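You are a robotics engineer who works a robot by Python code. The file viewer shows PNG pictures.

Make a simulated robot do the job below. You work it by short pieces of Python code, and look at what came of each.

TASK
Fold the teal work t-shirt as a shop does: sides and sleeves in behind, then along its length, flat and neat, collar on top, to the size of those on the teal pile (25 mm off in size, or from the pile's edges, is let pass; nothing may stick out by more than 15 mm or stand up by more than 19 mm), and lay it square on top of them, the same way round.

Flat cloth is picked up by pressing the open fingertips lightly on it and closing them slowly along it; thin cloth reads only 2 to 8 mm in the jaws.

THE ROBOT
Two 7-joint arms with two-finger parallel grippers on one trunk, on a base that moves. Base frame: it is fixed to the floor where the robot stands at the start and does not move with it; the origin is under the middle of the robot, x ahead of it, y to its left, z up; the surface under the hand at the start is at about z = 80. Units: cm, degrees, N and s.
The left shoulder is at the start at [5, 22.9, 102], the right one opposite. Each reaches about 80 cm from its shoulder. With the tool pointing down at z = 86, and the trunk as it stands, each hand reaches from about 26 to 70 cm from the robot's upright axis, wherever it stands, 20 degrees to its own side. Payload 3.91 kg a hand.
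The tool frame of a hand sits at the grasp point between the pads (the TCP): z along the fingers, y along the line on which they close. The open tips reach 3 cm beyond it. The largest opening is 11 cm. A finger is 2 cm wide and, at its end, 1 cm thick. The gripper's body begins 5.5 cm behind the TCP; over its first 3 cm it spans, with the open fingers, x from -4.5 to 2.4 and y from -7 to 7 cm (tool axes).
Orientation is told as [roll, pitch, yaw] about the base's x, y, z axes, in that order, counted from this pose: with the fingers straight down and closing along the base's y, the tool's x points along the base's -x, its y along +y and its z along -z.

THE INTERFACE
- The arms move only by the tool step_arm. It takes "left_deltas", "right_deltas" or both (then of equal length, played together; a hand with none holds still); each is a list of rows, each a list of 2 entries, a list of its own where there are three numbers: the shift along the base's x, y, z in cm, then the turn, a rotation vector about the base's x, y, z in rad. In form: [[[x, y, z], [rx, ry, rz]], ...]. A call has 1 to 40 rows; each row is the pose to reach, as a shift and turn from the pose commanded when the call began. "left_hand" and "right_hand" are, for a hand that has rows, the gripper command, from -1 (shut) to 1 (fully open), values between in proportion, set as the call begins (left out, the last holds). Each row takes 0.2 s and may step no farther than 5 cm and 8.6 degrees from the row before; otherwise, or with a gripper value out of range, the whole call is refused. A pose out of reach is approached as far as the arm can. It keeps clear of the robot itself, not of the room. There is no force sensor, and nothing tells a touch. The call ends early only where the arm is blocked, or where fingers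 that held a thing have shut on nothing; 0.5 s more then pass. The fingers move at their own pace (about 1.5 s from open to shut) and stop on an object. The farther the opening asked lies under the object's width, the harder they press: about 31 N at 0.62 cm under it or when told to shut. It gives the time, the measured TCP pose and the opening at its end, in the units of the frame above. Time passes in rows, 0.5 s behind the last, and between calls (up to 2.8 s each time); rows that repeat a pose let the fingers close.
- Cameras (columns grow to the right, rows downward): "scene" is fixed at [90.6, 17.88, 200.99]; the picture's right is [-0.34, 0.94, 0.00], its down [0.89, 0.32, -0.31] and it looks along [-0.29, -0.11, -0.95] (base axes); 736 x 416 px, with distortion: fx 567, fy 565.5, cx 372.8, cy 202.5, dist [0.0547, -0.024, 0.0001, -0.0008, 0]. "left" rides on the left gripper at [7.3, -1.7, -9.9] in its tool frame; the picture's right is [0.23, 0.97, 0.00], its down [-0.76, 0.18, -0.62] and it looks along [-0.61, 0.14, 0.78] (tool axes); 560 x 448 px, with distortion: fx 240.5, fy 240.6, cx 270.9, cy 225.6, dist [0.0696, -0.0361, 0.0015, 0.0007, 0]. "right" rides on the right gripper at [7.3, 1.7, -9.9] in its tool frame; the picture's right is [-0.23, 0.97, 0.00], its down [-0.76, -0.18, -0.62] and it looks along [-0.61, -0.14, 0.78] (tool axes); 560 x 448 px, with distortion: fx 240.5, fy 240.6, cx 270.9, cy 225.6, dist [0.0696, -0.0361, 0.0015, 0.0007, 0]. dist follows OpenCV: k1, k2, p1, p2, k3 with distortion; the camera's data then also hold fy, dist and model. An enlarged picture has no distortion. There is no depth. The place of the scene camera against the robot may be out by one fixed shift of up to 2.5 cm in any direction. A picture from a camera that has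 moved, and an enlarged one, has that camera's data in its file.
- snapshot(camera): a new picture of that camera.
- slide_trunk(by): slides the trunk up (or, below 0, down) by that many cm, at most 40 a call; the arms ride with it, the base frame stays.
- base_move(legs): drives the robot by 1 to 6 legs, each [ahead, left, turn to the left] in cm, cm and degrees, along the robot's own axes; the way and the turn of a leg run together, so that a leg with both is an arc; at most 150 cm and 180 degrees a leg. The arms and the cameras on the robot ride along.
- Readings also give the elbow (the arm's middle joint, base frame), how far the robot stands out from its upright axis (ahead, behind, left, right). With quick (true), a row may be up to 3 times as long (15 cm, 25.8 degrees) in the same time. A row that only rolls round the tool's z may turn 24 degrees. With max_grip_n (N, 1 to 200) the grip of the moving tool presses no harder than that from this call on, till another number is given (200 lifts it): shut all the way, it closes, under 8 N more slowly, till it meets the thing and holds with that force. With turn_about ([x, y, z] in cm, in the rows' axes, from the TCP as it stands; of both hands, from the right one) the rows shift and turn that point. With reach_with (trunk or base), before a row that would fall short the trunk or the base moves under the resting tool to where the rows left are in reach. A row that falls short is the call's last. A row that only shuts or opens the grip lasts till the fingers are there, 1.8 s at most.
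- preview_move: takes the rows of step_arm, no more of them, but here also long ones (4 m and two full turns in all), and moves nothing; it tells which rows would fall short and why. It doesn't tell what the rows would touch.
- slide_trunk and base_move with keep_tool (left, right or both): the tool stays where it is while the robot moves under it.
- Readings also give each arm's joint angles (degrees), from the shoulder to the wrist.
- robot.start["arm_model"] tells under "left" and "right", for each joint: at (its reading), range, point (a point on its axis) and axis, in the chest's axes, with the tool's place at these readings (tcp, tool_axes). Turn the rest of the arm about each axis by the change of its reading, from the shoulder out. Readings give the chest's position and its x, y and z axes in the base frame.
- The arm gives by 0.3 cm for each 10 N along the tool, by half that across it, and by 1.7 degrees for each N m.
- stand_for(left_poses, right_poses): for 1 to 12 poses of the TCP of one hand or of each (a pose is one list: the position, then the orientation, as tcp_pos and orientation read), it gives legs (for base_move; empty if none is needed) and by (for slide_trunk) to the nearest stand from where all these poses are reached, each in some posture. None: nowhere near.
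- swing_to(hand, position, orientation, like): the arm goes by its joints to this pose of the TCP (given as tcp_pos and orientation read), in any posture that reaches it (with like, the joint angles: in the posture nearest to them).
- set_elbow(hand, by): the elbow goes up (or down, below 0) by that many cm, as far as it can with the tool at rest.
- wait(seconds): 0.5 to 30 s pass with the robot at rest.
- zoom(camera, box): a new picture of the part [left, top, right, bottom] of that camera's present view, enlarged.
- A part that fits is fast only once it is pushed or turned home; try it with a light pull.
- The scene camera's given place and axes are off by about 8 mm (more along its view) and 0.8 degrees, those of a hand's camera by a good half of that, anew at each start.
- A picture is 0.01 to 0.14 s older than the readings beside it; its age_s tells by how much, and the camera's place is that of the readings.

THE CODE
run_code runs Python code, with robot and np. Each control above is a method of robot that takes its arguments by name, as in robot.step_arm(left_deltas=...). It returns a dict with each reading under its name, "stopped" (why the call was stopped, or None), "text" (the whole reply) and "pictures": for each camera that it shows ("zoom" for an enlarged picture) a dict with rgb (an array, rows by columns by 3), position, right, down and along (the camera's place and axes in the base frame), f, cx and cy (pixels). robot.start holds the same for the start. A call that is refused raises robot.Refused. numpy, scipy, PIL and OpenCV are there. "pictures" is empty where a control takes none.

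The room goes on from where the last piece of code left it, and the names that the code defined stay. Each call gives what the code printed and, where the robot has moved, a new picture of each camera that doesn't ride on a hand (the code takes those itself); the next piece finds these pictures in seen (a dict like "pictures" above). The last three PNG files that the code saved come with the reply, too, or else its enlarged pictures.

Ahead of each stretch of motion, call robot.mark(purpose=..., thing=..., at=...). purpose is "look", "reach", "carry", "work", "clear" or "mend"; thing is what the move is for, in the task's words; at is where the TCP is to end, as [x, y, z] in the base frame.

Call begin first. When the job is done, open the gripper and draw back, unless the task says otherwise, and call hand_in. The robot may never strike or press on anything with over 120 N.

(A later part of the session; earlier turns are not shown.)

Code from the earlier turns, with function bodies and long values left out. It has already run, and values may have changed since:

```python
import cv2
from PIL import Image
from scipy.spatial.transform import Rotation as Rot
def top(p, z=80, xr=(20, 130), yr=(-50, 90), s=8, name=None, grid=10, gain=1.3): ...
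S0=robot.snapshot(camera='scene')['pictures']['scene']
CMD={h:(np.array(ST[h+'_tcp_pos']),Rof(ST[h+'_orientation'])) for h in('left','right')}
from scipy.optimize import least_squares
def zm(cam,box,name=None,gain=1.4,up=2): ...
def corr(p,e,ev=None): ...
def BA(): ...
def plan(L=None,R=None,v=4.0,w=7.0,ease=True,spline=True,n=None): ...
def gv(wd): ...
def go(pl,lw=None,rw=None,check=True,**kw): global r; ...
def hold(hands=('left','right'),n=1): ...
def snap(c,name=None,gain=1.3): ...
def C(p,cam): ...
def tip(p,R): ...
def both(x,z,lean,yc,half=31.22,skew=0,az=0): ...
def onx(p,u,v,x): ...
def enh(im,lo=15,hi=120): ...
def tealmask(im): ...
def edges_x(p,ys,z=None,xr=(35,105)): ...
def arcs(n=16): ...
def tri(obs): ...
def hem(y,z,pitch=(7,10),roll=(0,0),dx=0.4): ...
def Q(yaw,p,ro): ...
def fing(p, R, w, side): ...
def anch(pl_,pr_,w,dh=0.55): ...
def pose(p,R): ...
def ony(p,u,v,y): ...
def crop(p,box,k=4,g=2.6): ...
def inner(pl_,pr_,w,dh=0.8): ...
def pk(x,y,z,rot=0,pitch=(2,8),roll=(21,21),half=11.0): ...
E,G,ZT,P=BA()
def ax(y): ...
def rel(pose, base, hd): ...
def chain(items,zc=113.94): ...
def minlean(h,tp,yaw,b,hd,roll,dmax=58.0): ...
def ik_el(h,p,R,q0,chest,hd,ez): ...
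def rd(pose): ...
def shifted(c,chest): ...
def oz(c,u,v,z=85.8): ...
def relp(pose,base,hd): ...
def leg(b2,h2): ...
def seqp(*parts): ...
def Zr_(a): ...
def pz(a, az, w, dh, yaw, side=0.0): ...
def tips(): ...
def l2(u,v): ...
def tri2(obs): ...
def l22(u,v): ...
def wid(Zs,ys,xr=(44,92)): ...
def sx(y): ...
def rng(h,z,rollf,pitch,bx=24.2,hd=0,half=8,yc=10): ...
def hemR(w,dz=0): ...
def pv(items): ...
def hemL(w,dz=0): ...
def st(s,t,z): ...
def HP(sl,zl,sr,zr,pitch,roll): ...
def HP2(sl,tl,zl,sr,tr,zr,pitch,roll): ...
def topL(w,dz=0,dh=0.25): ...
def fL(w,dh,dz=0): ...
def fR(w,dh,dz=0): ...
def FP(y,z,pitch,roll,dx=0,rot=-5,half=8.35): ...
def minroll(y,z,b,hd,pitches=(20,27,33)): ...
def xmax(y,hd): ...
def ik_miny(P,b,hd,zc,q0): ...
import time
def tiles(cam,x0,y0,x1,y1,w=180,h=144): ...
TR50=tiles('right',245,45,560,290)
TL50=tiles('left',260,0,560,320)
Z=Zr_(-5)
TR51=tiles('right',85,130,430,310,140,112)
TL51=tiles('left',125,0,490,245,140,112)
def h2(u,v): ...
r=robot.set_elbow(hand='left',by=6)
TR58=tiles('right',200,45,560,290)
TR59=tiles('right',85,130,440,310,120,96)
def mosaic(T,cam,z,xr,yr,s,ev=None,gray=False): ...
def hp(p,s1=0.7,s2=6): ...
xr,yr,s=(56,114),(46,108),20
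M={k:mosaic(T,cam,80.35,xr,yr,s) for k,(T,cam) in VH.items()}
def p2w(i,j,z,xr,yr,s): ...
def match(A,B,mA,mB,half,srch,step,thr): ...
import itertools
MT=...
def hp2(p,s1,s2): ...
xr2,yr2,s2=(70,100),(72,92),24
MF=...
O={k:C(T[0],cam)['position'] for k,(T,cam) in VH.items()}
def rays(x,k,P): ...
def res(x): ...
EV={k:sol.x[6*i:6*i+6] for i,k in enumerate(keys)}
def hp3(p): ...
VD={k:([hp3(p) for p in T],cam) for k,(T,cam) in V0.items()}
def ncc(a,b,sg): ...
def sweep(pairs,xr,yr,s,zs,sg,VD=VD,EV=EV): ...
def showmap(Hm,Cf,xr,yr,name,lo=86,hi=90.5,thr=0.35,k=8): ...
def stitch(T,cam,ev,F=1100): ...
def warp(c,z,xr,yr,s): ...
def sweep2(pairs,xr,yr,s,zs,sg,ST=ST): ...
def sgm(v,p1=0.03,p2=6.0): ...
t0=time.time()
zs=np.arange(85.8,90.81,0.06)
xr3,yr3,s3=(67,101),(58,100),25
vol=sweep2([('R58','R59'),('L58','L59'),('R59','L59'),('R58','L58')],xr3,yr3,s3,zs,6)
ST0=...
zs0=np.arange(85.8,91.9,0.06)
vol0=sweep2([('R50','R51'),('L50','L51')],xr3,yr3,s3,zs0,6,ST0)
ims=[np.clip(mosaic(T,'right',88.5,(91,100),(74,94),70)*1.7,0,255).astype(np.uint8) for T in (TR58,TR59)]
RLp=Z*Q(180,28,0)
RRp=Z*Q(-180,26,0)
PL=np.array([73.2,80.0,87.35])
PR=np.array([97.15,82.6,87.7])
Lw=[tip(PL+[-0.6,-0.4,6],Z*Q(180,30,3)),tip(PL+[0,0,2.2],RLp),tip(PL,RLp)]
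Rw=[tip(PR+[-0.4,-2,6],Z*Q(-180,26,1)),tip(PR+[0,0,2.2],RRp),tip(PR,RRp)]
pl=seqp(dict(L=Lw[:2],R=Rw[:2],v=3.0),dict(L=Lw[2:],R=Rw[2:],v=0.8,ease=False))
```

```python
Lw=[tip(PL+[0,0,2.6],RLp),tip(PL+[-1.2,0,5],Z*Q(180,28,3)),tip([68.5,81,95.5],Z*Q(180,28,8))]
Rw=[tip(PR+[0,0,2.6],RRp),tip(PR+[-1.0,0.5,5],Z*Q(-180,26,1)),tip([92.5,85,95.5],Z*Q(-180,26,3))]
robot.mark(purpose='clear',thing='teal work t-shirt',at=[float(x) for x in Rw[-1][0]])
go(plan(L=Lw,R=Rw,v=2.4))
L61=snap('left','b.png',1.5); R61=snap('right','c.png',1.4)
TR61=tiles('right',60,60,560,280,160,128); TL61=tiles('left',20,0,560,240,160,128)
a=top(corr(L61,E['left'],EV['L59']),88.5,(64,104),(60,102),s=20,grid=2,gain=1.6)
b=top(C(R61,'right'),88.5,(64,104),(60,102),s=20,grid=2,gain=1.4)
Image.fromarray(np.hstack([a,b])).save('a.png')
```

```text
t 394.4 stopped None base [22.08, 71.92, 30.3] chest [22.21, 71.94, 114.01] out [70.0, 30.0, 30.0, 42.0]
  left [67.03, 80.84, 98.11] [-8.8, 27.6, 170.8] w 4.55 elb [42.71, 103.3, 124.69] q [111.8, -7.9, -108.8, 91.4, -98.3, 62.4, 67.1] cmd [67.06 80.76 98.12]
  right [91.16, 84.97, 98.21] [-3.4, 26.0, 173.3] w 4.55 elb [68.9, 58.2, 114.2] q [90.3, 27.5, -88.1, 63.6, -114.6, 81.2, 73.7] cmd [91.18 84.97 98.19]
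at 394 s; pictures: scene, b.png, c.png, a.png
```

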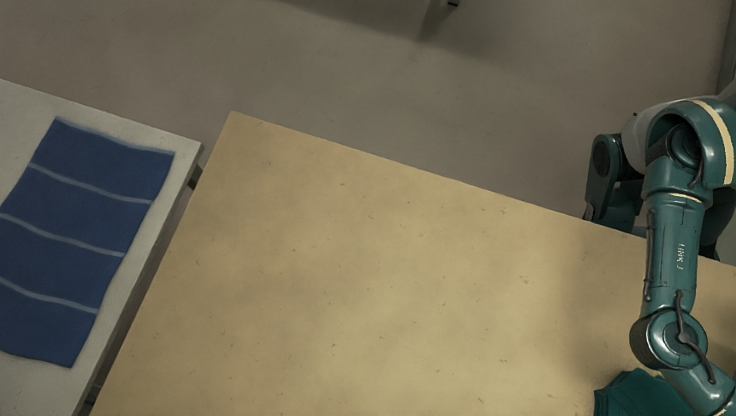

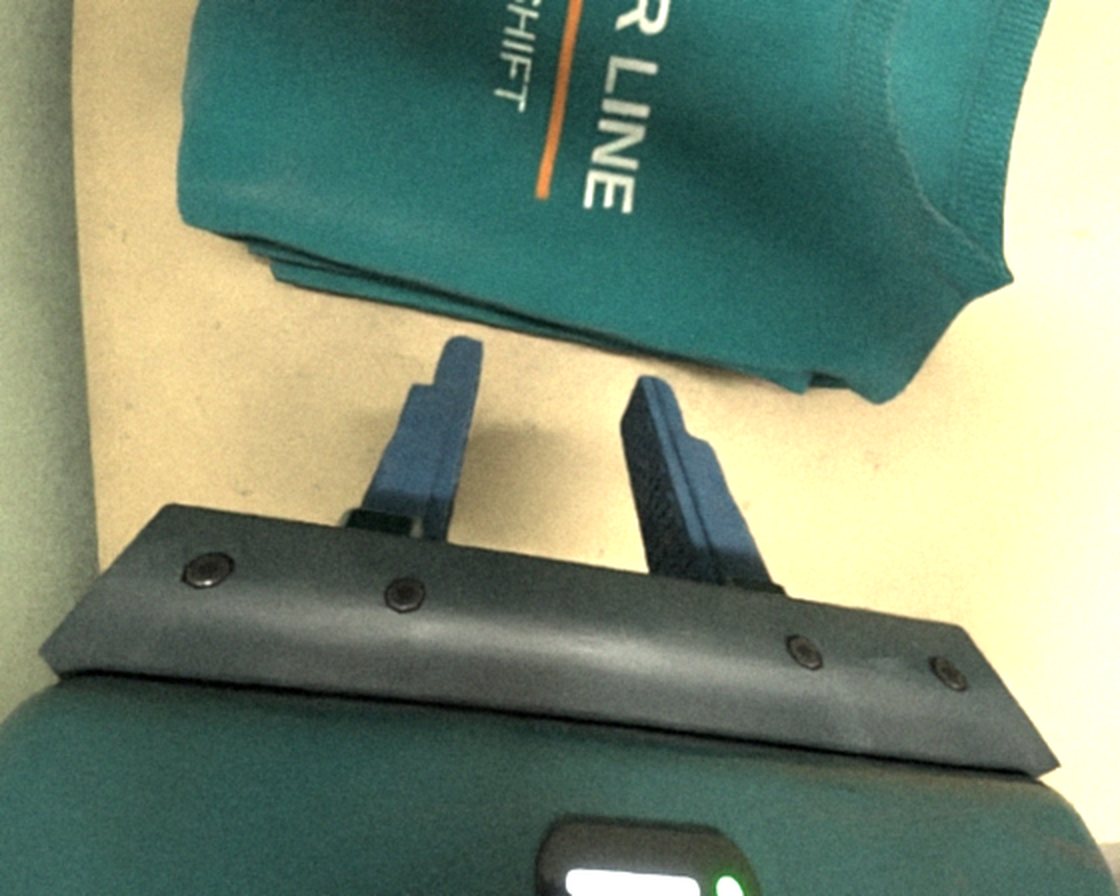

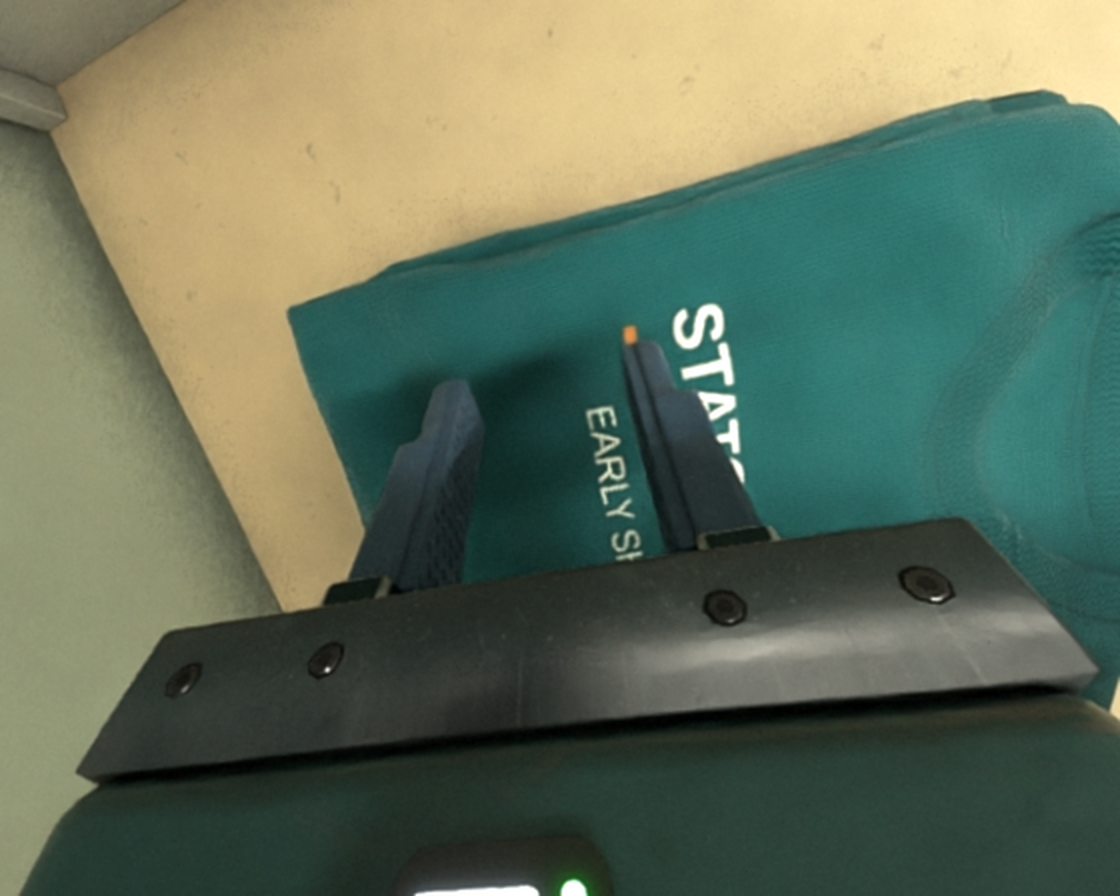

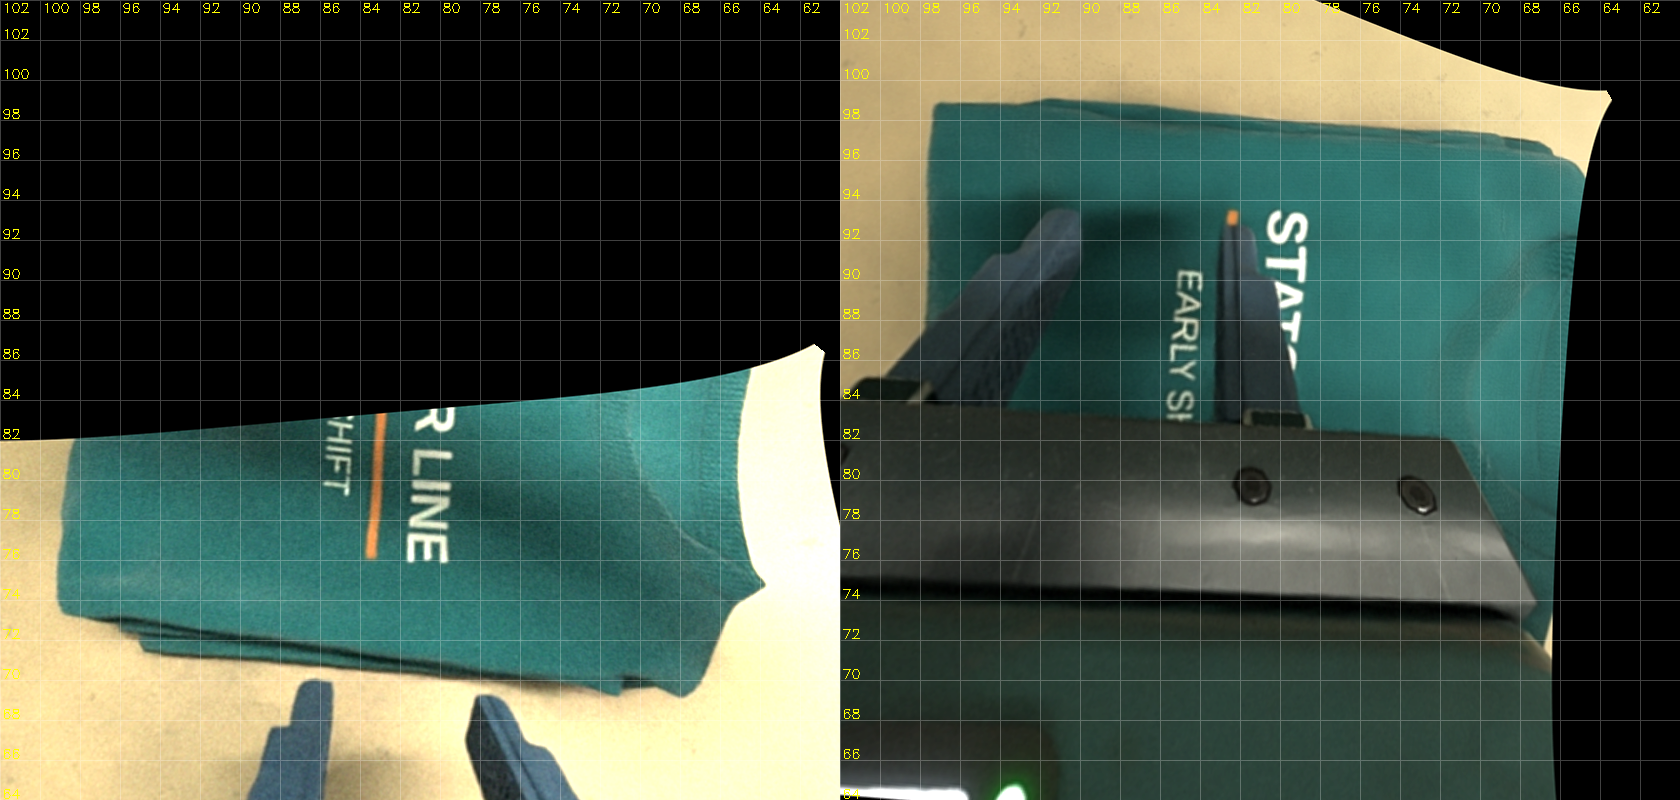

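```python
Lv=tip([65,73,102],Z*Q(180,36,12)); Rv=tip([88,74,103],Z*Q(-180,27,6))
robot.mark(purpose='clear',thing='teal work t-shirt',at=[float(x) for x in Rv[0]])
go(plan(L=[Lv],R=[Rv],v=2.8),11,11)
L62=snap('left','b.png',1.4); R62=snap('right','c.png',1.3)
TR62=tiles('right',95,85,450,300,120,96); TL62=tiles('left',100,0,460,210,120,96)
ST1={'R61':stitch([hp3(p) for p in TR61],'right',None),'R62':stitch([hp3(p) for p in TR62],'right',None),'L61':stitch([hp3(p) for p in TL61],'left',EV['L58']),'L62':stitch([hp3(p) for p in TL62],'left',EV['L59'])}
vol1=sweep2([('R61','R62'),('L61','L62')],xr3,yr3,s3,zs,6,ST1)
HM={}
for nm,p in zip(('a','d'),list(vol1)):
    k,cf=sgm(vol1[p].astype(np.float32)); HM[p]=(zs[k],cf); showmap(zs[k],cf,xr3,yr3,nm+'.png',thr=0.25,k=6)
```

```text
t 396.5 stopped None base [22.08, 71.92, 30.3] chest [22.21, 71.95, 114.06] out [62.0, 30.0, 30.0, 53.0]
  left [63.17, 72.73, 104.41] [-14.7, 35.0, 166.7] w 10.96 elb [42.11, 97.31, 128.99] q [121.6, -17.1, -100.4, 95.1, -99.8, 70.8, 79.0] cmd [ 63.2   72.65 104.37]
  right [86.61, 73.85, 105.73] [-6.9, 26.8, 171.9] w 10.99 elb [67.52, 45.19, 116.91] q [97.4, 51.6, -84.9, 93.9, -109.7, 88.8, 77.6] cmd [ 86.62  73.84 105.66]
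at 397 s; pictures: scene, c.png, a.png, d.png
```

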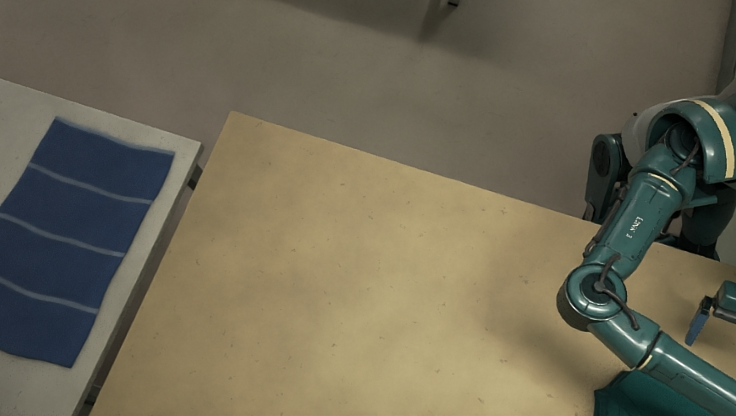

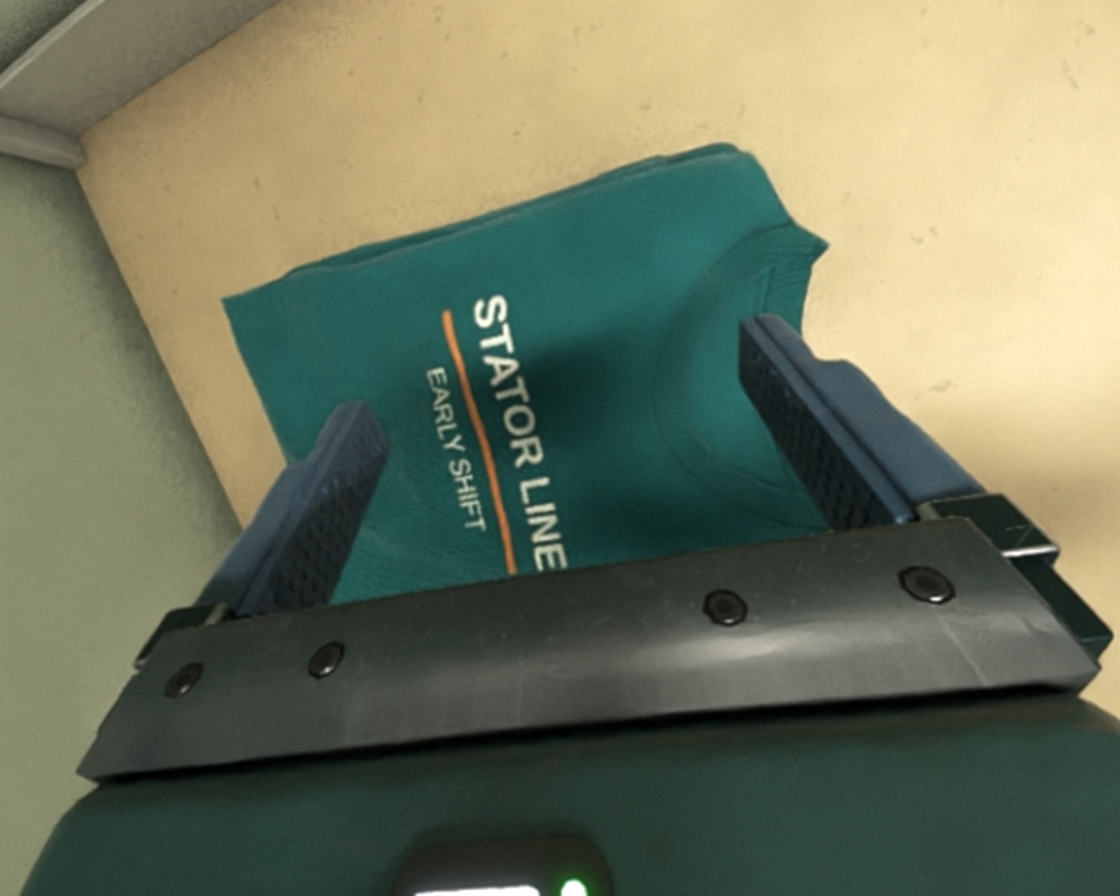

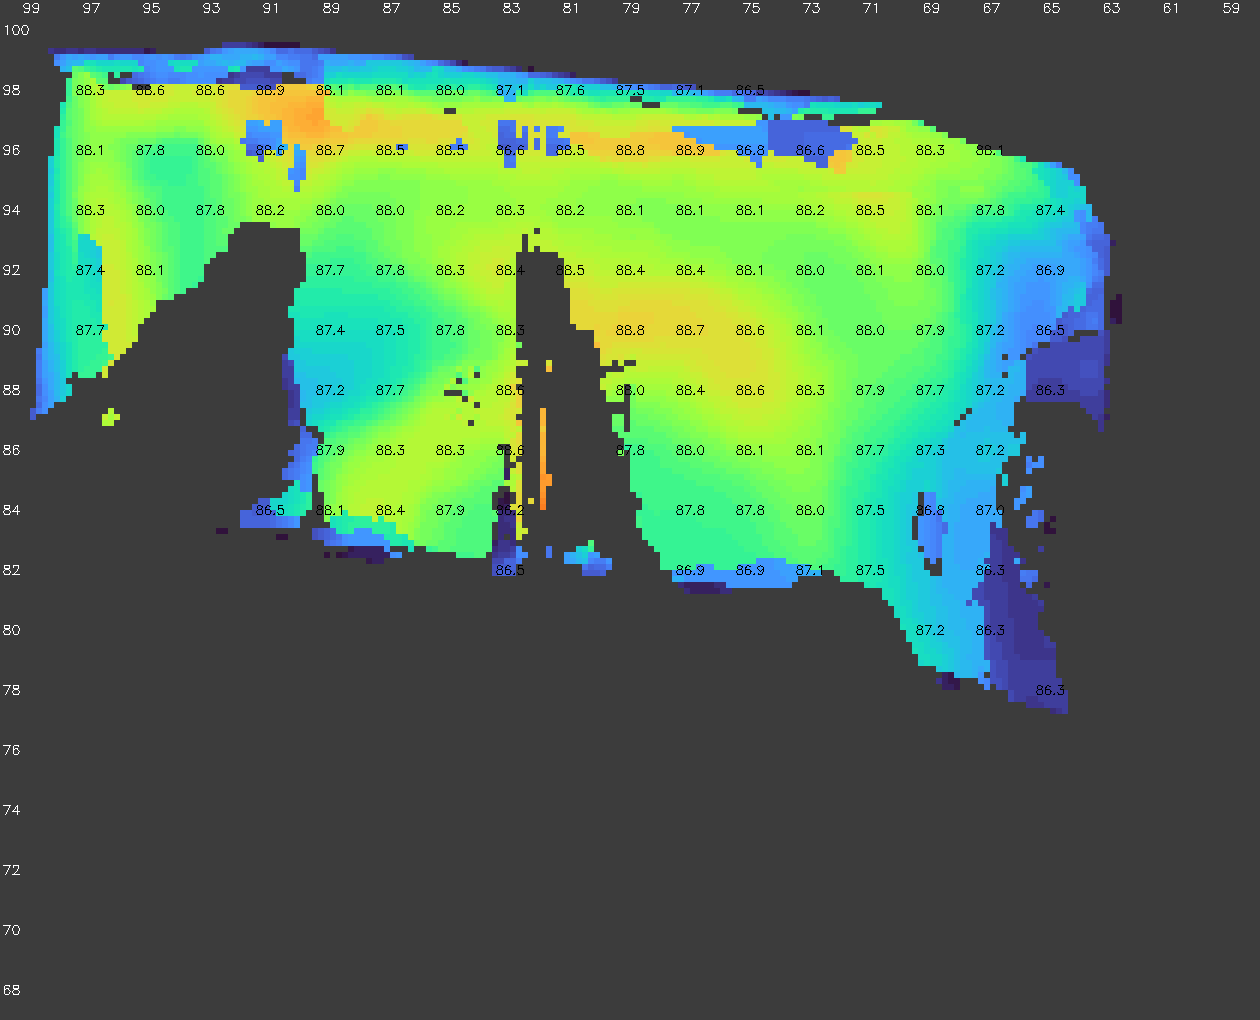

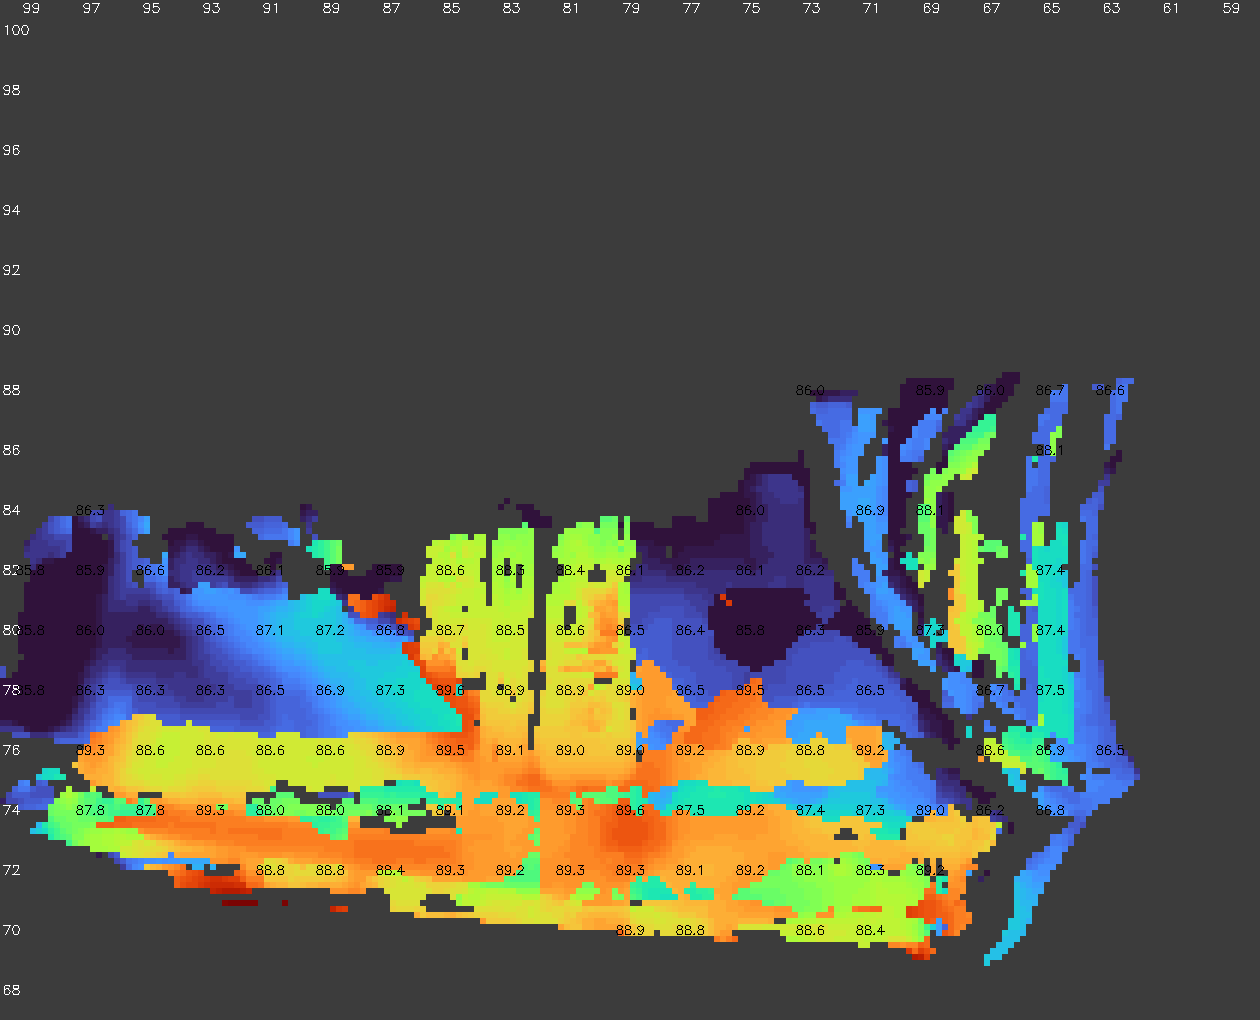

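```python
TL62b=tiles('left',20,0,160,260,140,112)+tiles('left',400,0,560,290,140,112)+tiles('left',130,150,460,290,140,112)
TR62b=tiles('right',40,0,560,130,140,112)+tiles('right',400,90,560,270,140,112)
V2={'R61':(TR61,'right'),'R62':(TR62+TR62b,'right'),'L61':(TL61,'left'),'L62':(TL62+TL62b,'left')}
VH2={k:([hp(p,1.0,14) for p in T],cam) for k,(T,cam) in V2.items()}
M2=dict(M); M2.update({k:mosaic(T,cam,80.35,xr,yr,s) for k,(T,cam) in VH2.items()})
MT2=list(MT)
for ka,kb in itertools.combinations(M2,2):
    if kb not in V2: continue
    A,B=M2[ka],M2[kb]
    o=match(np.ascontiguousarray(A[...,0]),np.ascontiguousarray(B[...,0]),A[...,1]>0.5,B[...,1]>0.5,22,34,24,0.5)
    d=np.array([[-(c-a)/s,-(e-b)/s] for a,b,c,e,_ in o])
    if len(o): print(ka,kb,len(o),np.median(d,0).round(2),d.std(0).round(2))
    MT2+=[(ka,kb,p2w(a,b,80.35,xr,yr,s),p2w(c,e,80.35,xr,yr,s)) for a,b,c,e,_ in o]
VP2={k:([hp2(p,1.0,25) for p in T],cam) for k,(T,cam) in V2.items()}
MP2={k:mosaic(T,cam,87.7,xr2,yr2,s2) for k,(T,cam) in VP2.items()}
MF2=list(MF)
for ka,kb in itertools.combinations(MP2,2):
    A,B=MP2[ka],MP2[kb]
    o=match(np.ascontiguousarray(A[...,0]),np.ascontiguousarray(B[...,0]),A[...,2]>0.99,B[...,2]>0.99,18,40,16,0.85)
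    o=[m for m in o if A[m[0]-18:m[0]+18,m[1]-18:m[1]+18,1].mean()>0.12 and 74.5<xr2[1]-m[0]/s2<94.5 and 76<yr2[1]-m[1]/s2<88]
    print('print',ka,kb,len(o))
    MF2+=[(ka,kb,p2w(a,b,87.7,xr2,yr2,s2),p2w(c,e,87.7,xr2,yr2,s2)) for a,b,c,e,_ in o]
O.update({k:C(T[0],cam)['position'] for k,(T,cam) in VH2.items()}); keys=list(O)
def pack(L): return np.array([keys.index(m[0]) for m in L]),np.array([keys.index(m[1]) for m in L]),np.array([m[2] for m in L]),np.array([m[3] for m in L])
PT,PF=pack(MT2),pack(MF2); OO=np.array([O[k] for k in keys])
def rays2(x,i,P):
    e=x.reshape(-1,6)[i]; d=Rot.from_rotvec(np.radians(e[:,3:])).apply(P-OO[i]); return OO[i]+e[:,:3],d/np.linalg.norm(d,axis=1,keepdims=True)
def res2(x):
    oa,da=rays2(x,PT[0],PT[2]); ob,db=rays2(x,PT[1],PT[3])
    r1=((oa+da*((80.35-oa[:,2])/da[:,2])[:,None])-(ob+db*((80.35-ob[:,2])/db[:,2])[:,None]))[:,:2].ravel()/0.04
    oa,da=rays2(x,PF[0],PF[2]); ob,db=rays2(x,PF[1],PF[3]); n=np.cross(da,db); r2=((ob-oa)*n).sum(1)/np.linalg.norm(n,axis=1)/0.03
    X=x.reshape(-1,6); pr=np.array([{'R':0.1,'L':0.7,'S':1.0}[k[0]] for k in keys]); iL=[i for i,k in enumerate(keys) if k[0]=='L']
    return np.r_[r1,r2,(X/pr[:,None]).ravel(),((X[iL]-X[iL].mean(0))/0.12).ravel()]
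sol2=least_squares(res2,np.zeros(6*len(keys)),loss='soft_l1'); EV2={k:sol2.x[6*i:6*i+6] for i,k in enumerate(keys)}
for k,v in EV2.items(): print(k,v.round(2))
ST1={k:stitch([hp3(p) for p in T],cam,EV2[k]) for k,(T,cam) in {'R61':(TR61,'right'),'R62':(TR62,'right'),'L61':(TL61,'left'),'L62':(TL62,'left')}.items()}
vol1=sweep2([('R61','R62'),('L61','L62')],xr3,yr3,s3,zs,6,ST1)
for nm,p in zip(('a','b'),list(vol1)):
    k,cf=sgm(vol1[p].astype(np.float32)); HM[p]=(zs[k],cf); showmap(zs[k],cf,xr3,yr3,nm+'.png',thr=0.25,k=6)
```

```text
R58 R61 13 [-0.06  0.  ] [0.01 0.01]
R58 R62 39 [-0.08 -0.06] [0.02 0.02]
R59 R61 21 [-0.02 -0.01] [0.01 0.02]
R59 R62 173 [-0.03  0.  ] [0.21 0.22]
R59 L61 14 [-0.51 -1.02] [0.02 0.06]
R59 L62 31 [-0.91 -0.99] [0.09 0.05]
L58 L62 4 [-0.41 -0.06] [0.01 0.06]
L59 R62 27 [0.68 1.17] [0.06 0.29]
L59 L61 26 [0.16 0.16] [0.05 0.04]
L59 L62 30 [-0.17  0.19] [0.07 0.11]
S R62 11 [0.44 0.63] [0.01 0.03]
S L61 9 [-0.01 -0.51] [0.11 0.37]
S L62 18 [-0.36 -0.43] [0.03 0.03]
R61 R62 23 [-0.03 -0.07] [0.01 0.02]
R62 L61 16 [-0.47 -1.11] [0.03 0.08]
R62 L62 25 [-0.9  -0.99] [0.09 0.05]
L61 L62 20 [-0.33  0.03] [0.06 0.14]
print R61 R62 46
print R61 L61 0
print R61 L62 5
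print R62 L61 38
print R62 L62 71
print L61 L62 46
R58 [-0.06 -0.05 -0.05 -0.08  0.03  0.01]
R59 [ 0.02  0.07 -0.07 -0.11  0.08 -0.02]
L58 [ 0.02  0.41  0.28  1.2  -0.6  -0.07]
L59 [ 0.14  0.38  0.23  1.21 -0.78  0.08]
S [ 0.68 -0.03 -0.22  0.33  0.07  0.15]
R61 [-0.03 -0.04 -0.01 -0.09  0.   -0.02]
R62 [ 0.05  0.   -0.02 -0.01  0.09 -0.04]
L61 [ 0.09  0.4   0.25  1.15 -0.82 -0.03]
L62 [ 0.17  0.3   0.2   1.18 -0.87  0.1 ]
at 397 s; pictures: a.png, b.png
```

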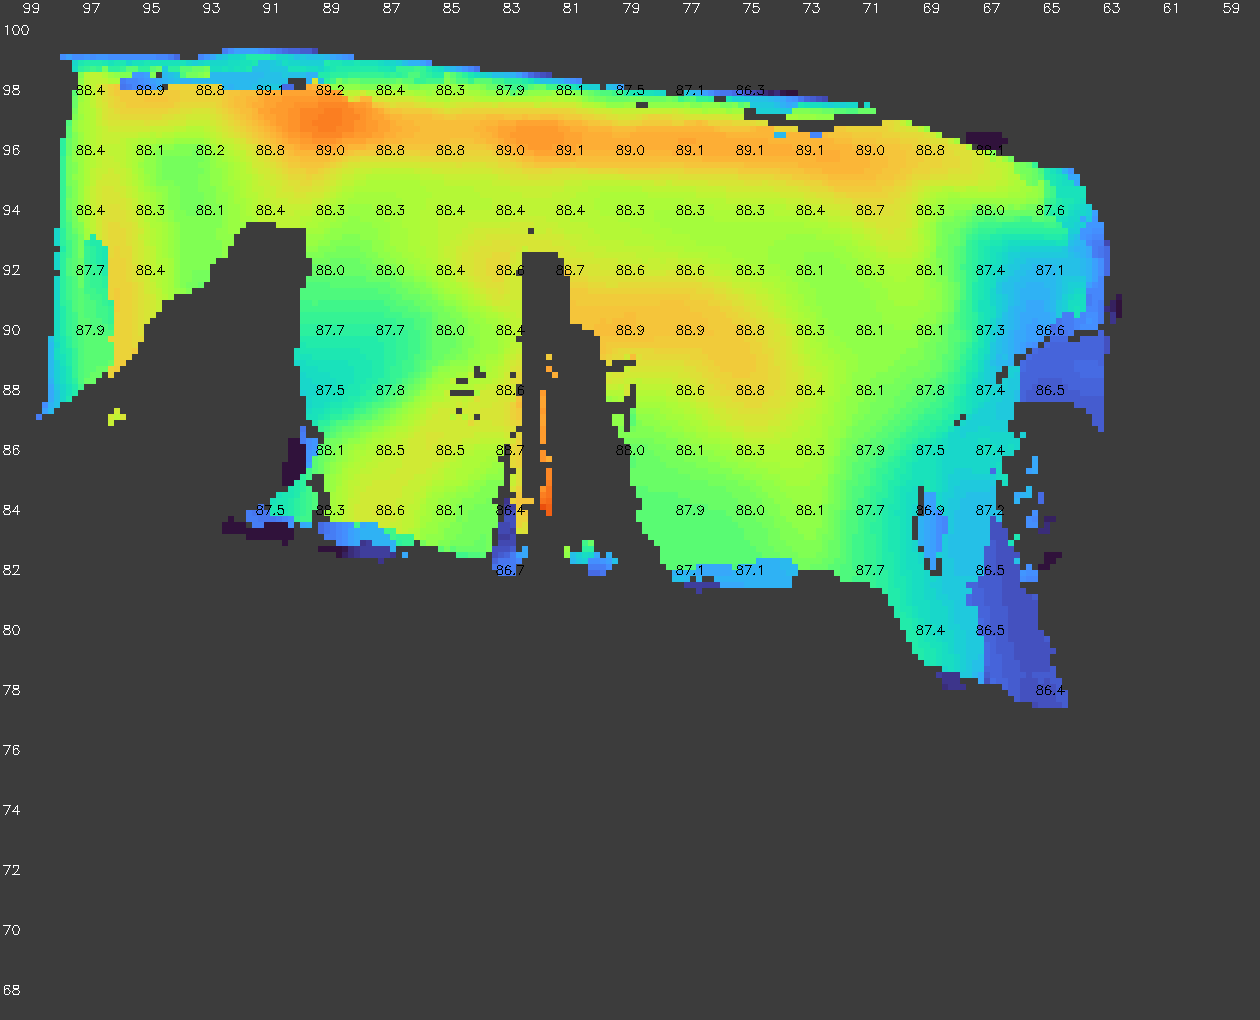

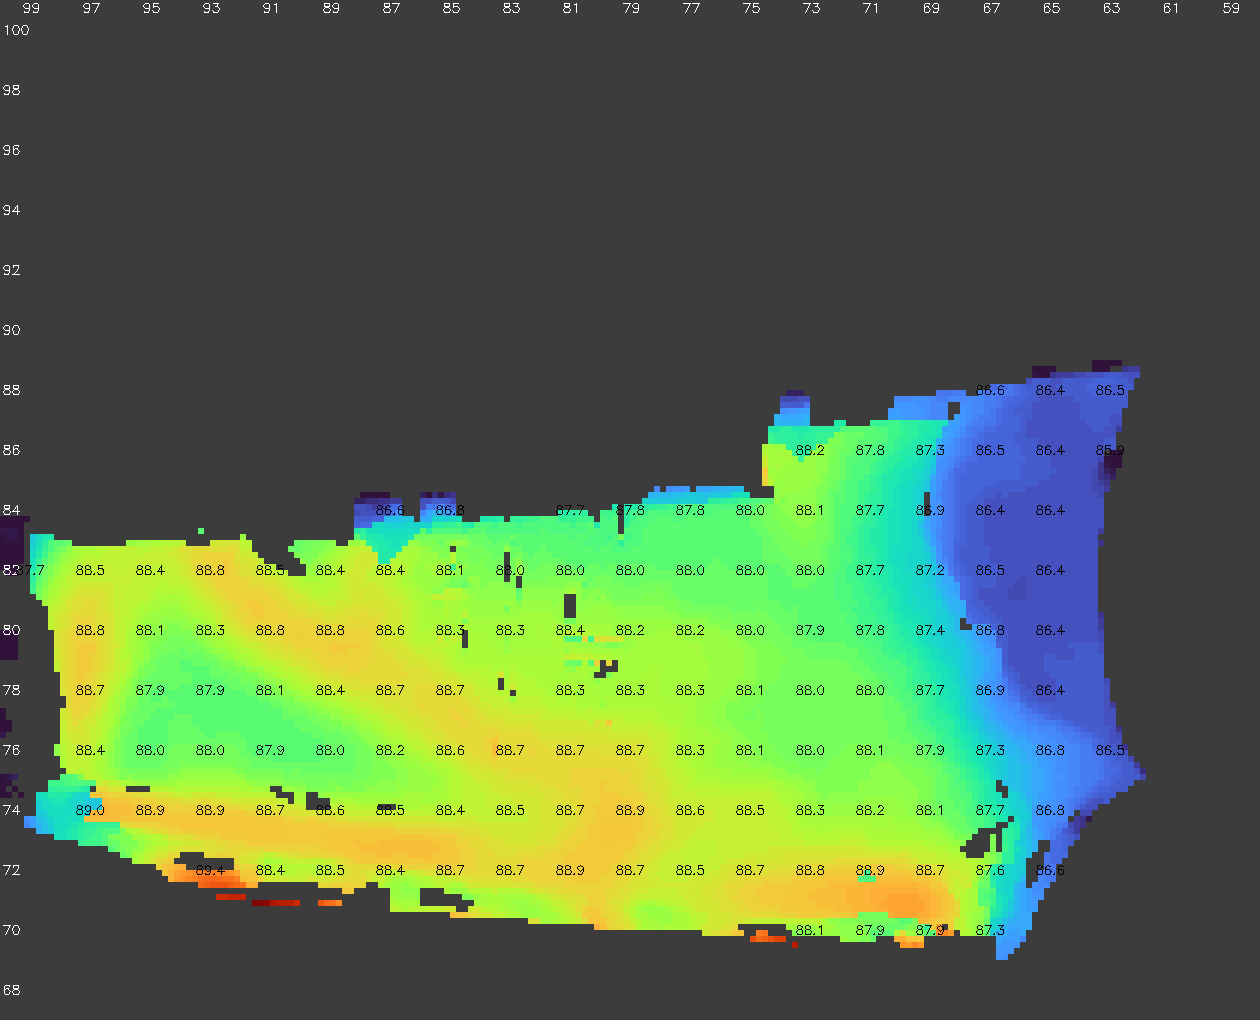

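```python
from scipy.interpolate import griddata
def outline_img(T,cam,ev,z,xr_,yr_,s_,gain):
    im=np.clip(mosaic(T,cam,z,xr_,yr_,s_,ev)*gain,0,255).astype(np.uint8).copy()
    for x in range(xr_[0],xr_[1]+1,2): cv2.putText(im,str(x),(2,int((xr_[1]-x)*s_)+4),0,0.4,(255,0,0),1); cv2.line(im,(22,int((xr_[1]-x)*s_)),(30,int((xr_[1]-x)*s_)),(255,0,0),1)
    for y in range(yr_[0],yr_[1]+1,2): cv2.putText(im,str(y),(int((yr_[1]-y)*s_)-8,12),0,0.4,(255,0,0),1); cv2.line(im,(int((yr_[1]-y)*s_),14),(int((yr_[1]-y)*s_),22),(255,0,0),1)
    return im
def cc_(p,k): return corr(p,E['left' if k[0]=='L' else 'right'],EV2[k])
a=outline_img(TL61+[L61],'left',EV2['L61'],87,(66,86),(58,102),36,1.5); b=outline_img(TL62+[L62],'left',EV2['L62'],87,(66,94),(58,102),36,1.5)
Image.fromarray(np.vstack([a,b])).save('a.png')
a=outline_img(TR61+[R61],'right',EV2['R61'],87,(84,102),(58,102),36,1.5); b=outline_img(TR62+[R62],'right',EV2['R62'],87,(76,102),(58,102),36,1.5)
Image.fromarray(np.vstack([a,b])).save('b.png')
print({k:cc_(p,k)['position'].round(2) for k,p in(('L61',L61),('L62',L62),('R61',R61),('R62',R62))})
```

```text
{'L61': array([ 68.79,  81.5 , 110.67]), 'L62': array([ 63.2 ,  72.56, 117.02]), 'R61': array([ 93.36,  82.72, 110.14]), 'R62': array([ 88.65,  71.02, 117.55])}
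at 397 s; pictures: a.png, b.png
```

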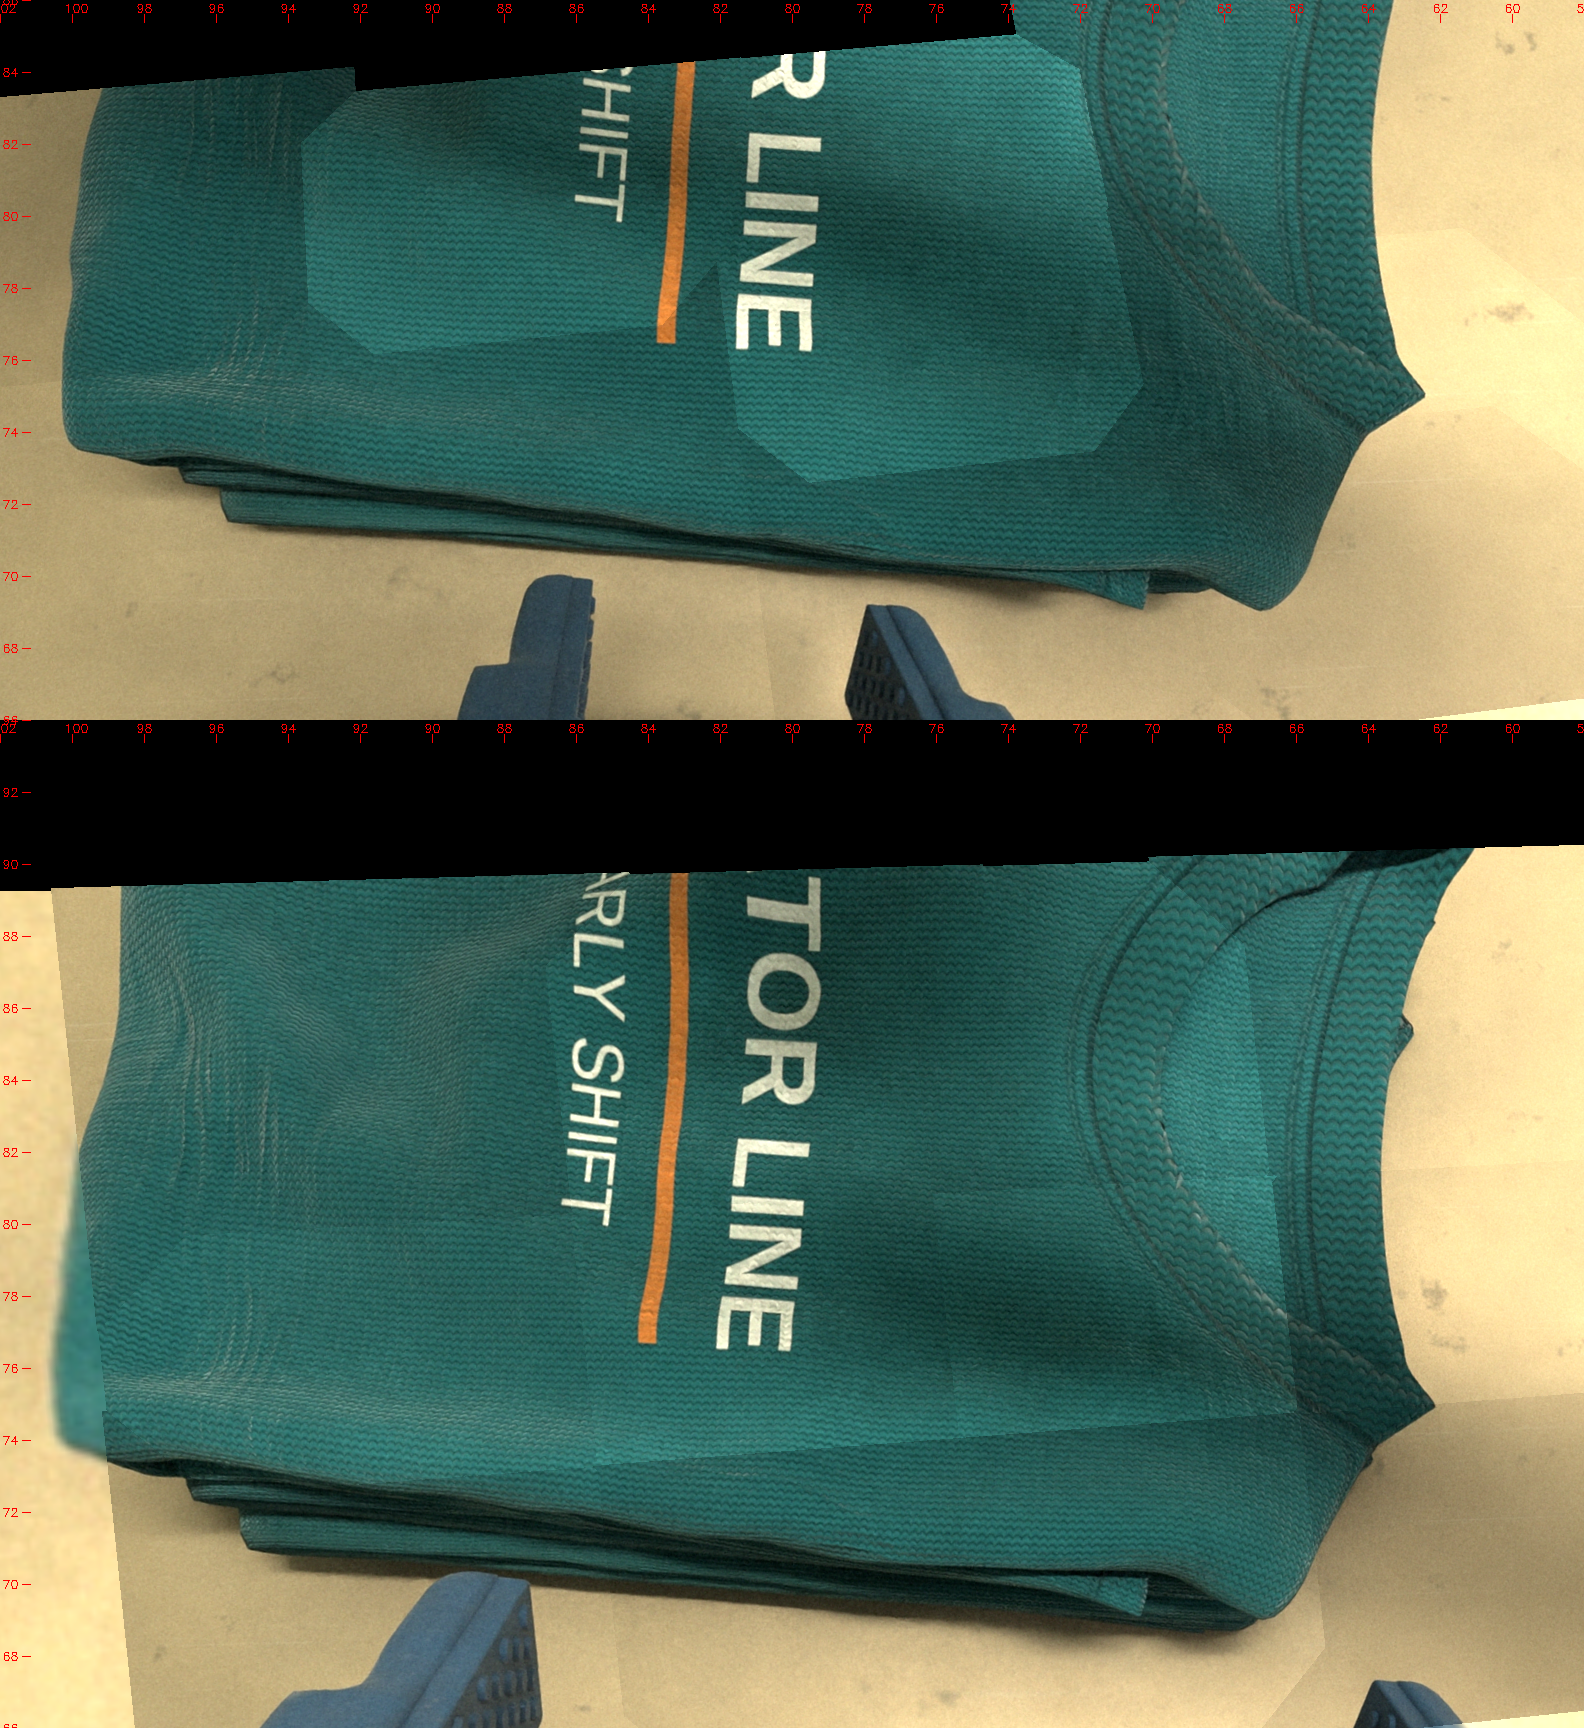

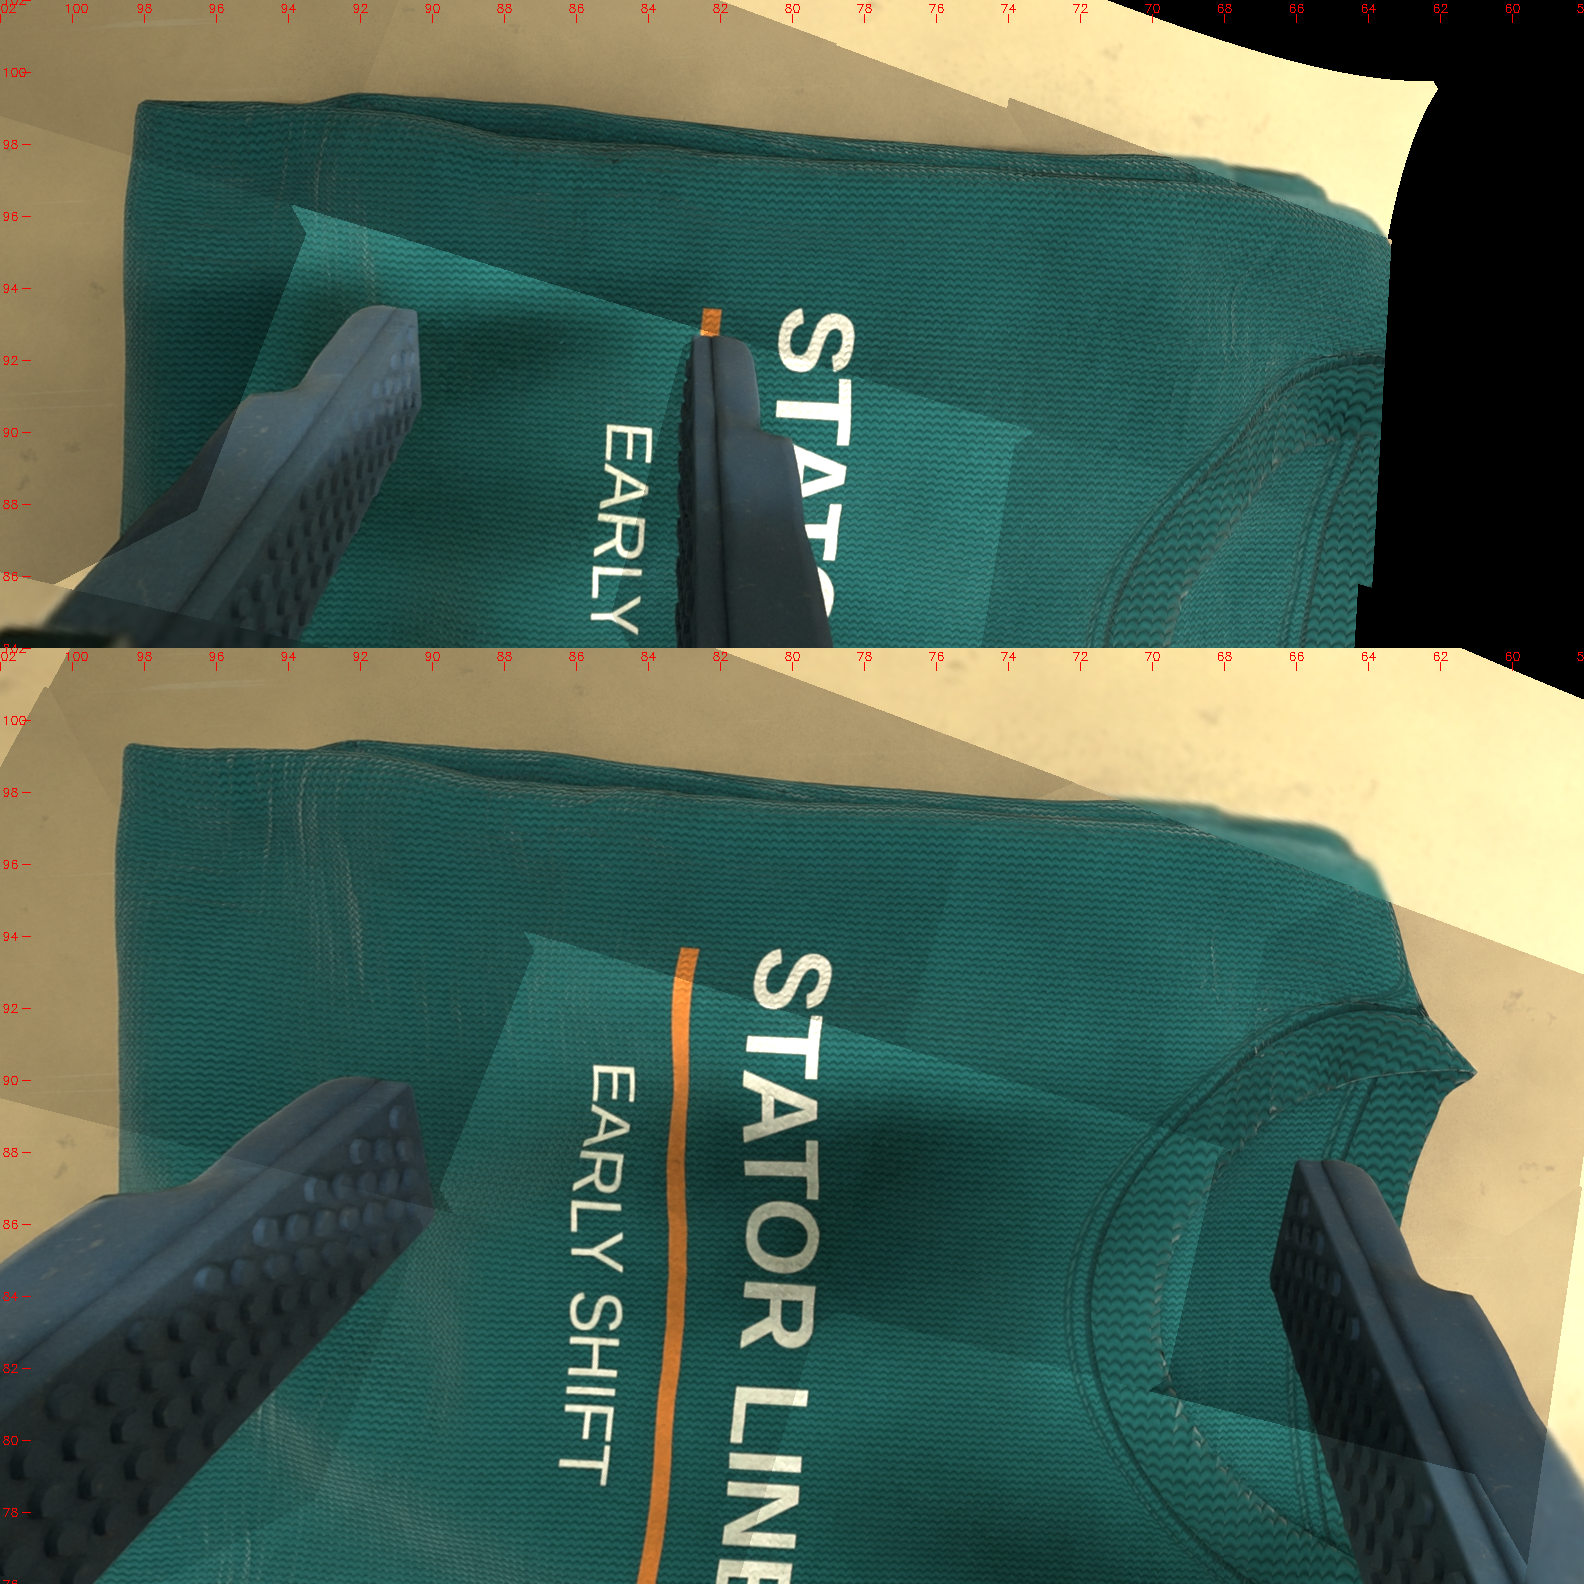

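```python
Lv=tip([57,71,104],Z*Q(180,30,10)); Rv=tip([74,45,104],Z*Q(-180,22,10))
robot.mark(purpose='clear',thing='teal work t-shirt',at=[float(x) for x in Rv[0]])
go(plan(L=[Lv],R=[Rv],v=4.0))
Se=snap('scene'); R63=snap('right','b.png',1.3)
zm('right',[20,40,260,232],'c.png',gain=1.5)
Image.fromarray(np.clip(np.vstack([S0['rgb'],Se['rgb']])*1.3,0,255).astype(np.uint8)).save('a.png')
```

```text
t 399.1 stopped None base [22.08, 71.92, 30.3] chest [22.2, 71.95, 114.0] out [36.0, 30.0, 30.0, 58.0]
  left [55.43, 70.7, 106.59] [-11.5, 29.6, 169.2] w 10.96 elb [40.81, 97.19, 131.11] q [125.8, -16.0, -91.6, 103.6, -90.3, 77.3, 84.6] cmd [ 55.47  70.68 106.56]
  right [72.74, 44.61, 106.8] [-10.8, 21.8, 170.8] w 10.99 elb [44.39, 24.3, 112.21] q [103.1, 112.4, -77.6, 125.2, -90.1, 90.9, 49.4] cmd [ 72.84  44.62 106.74]
at 399 s; pictures: scene, b.png, c.png, a.png
```

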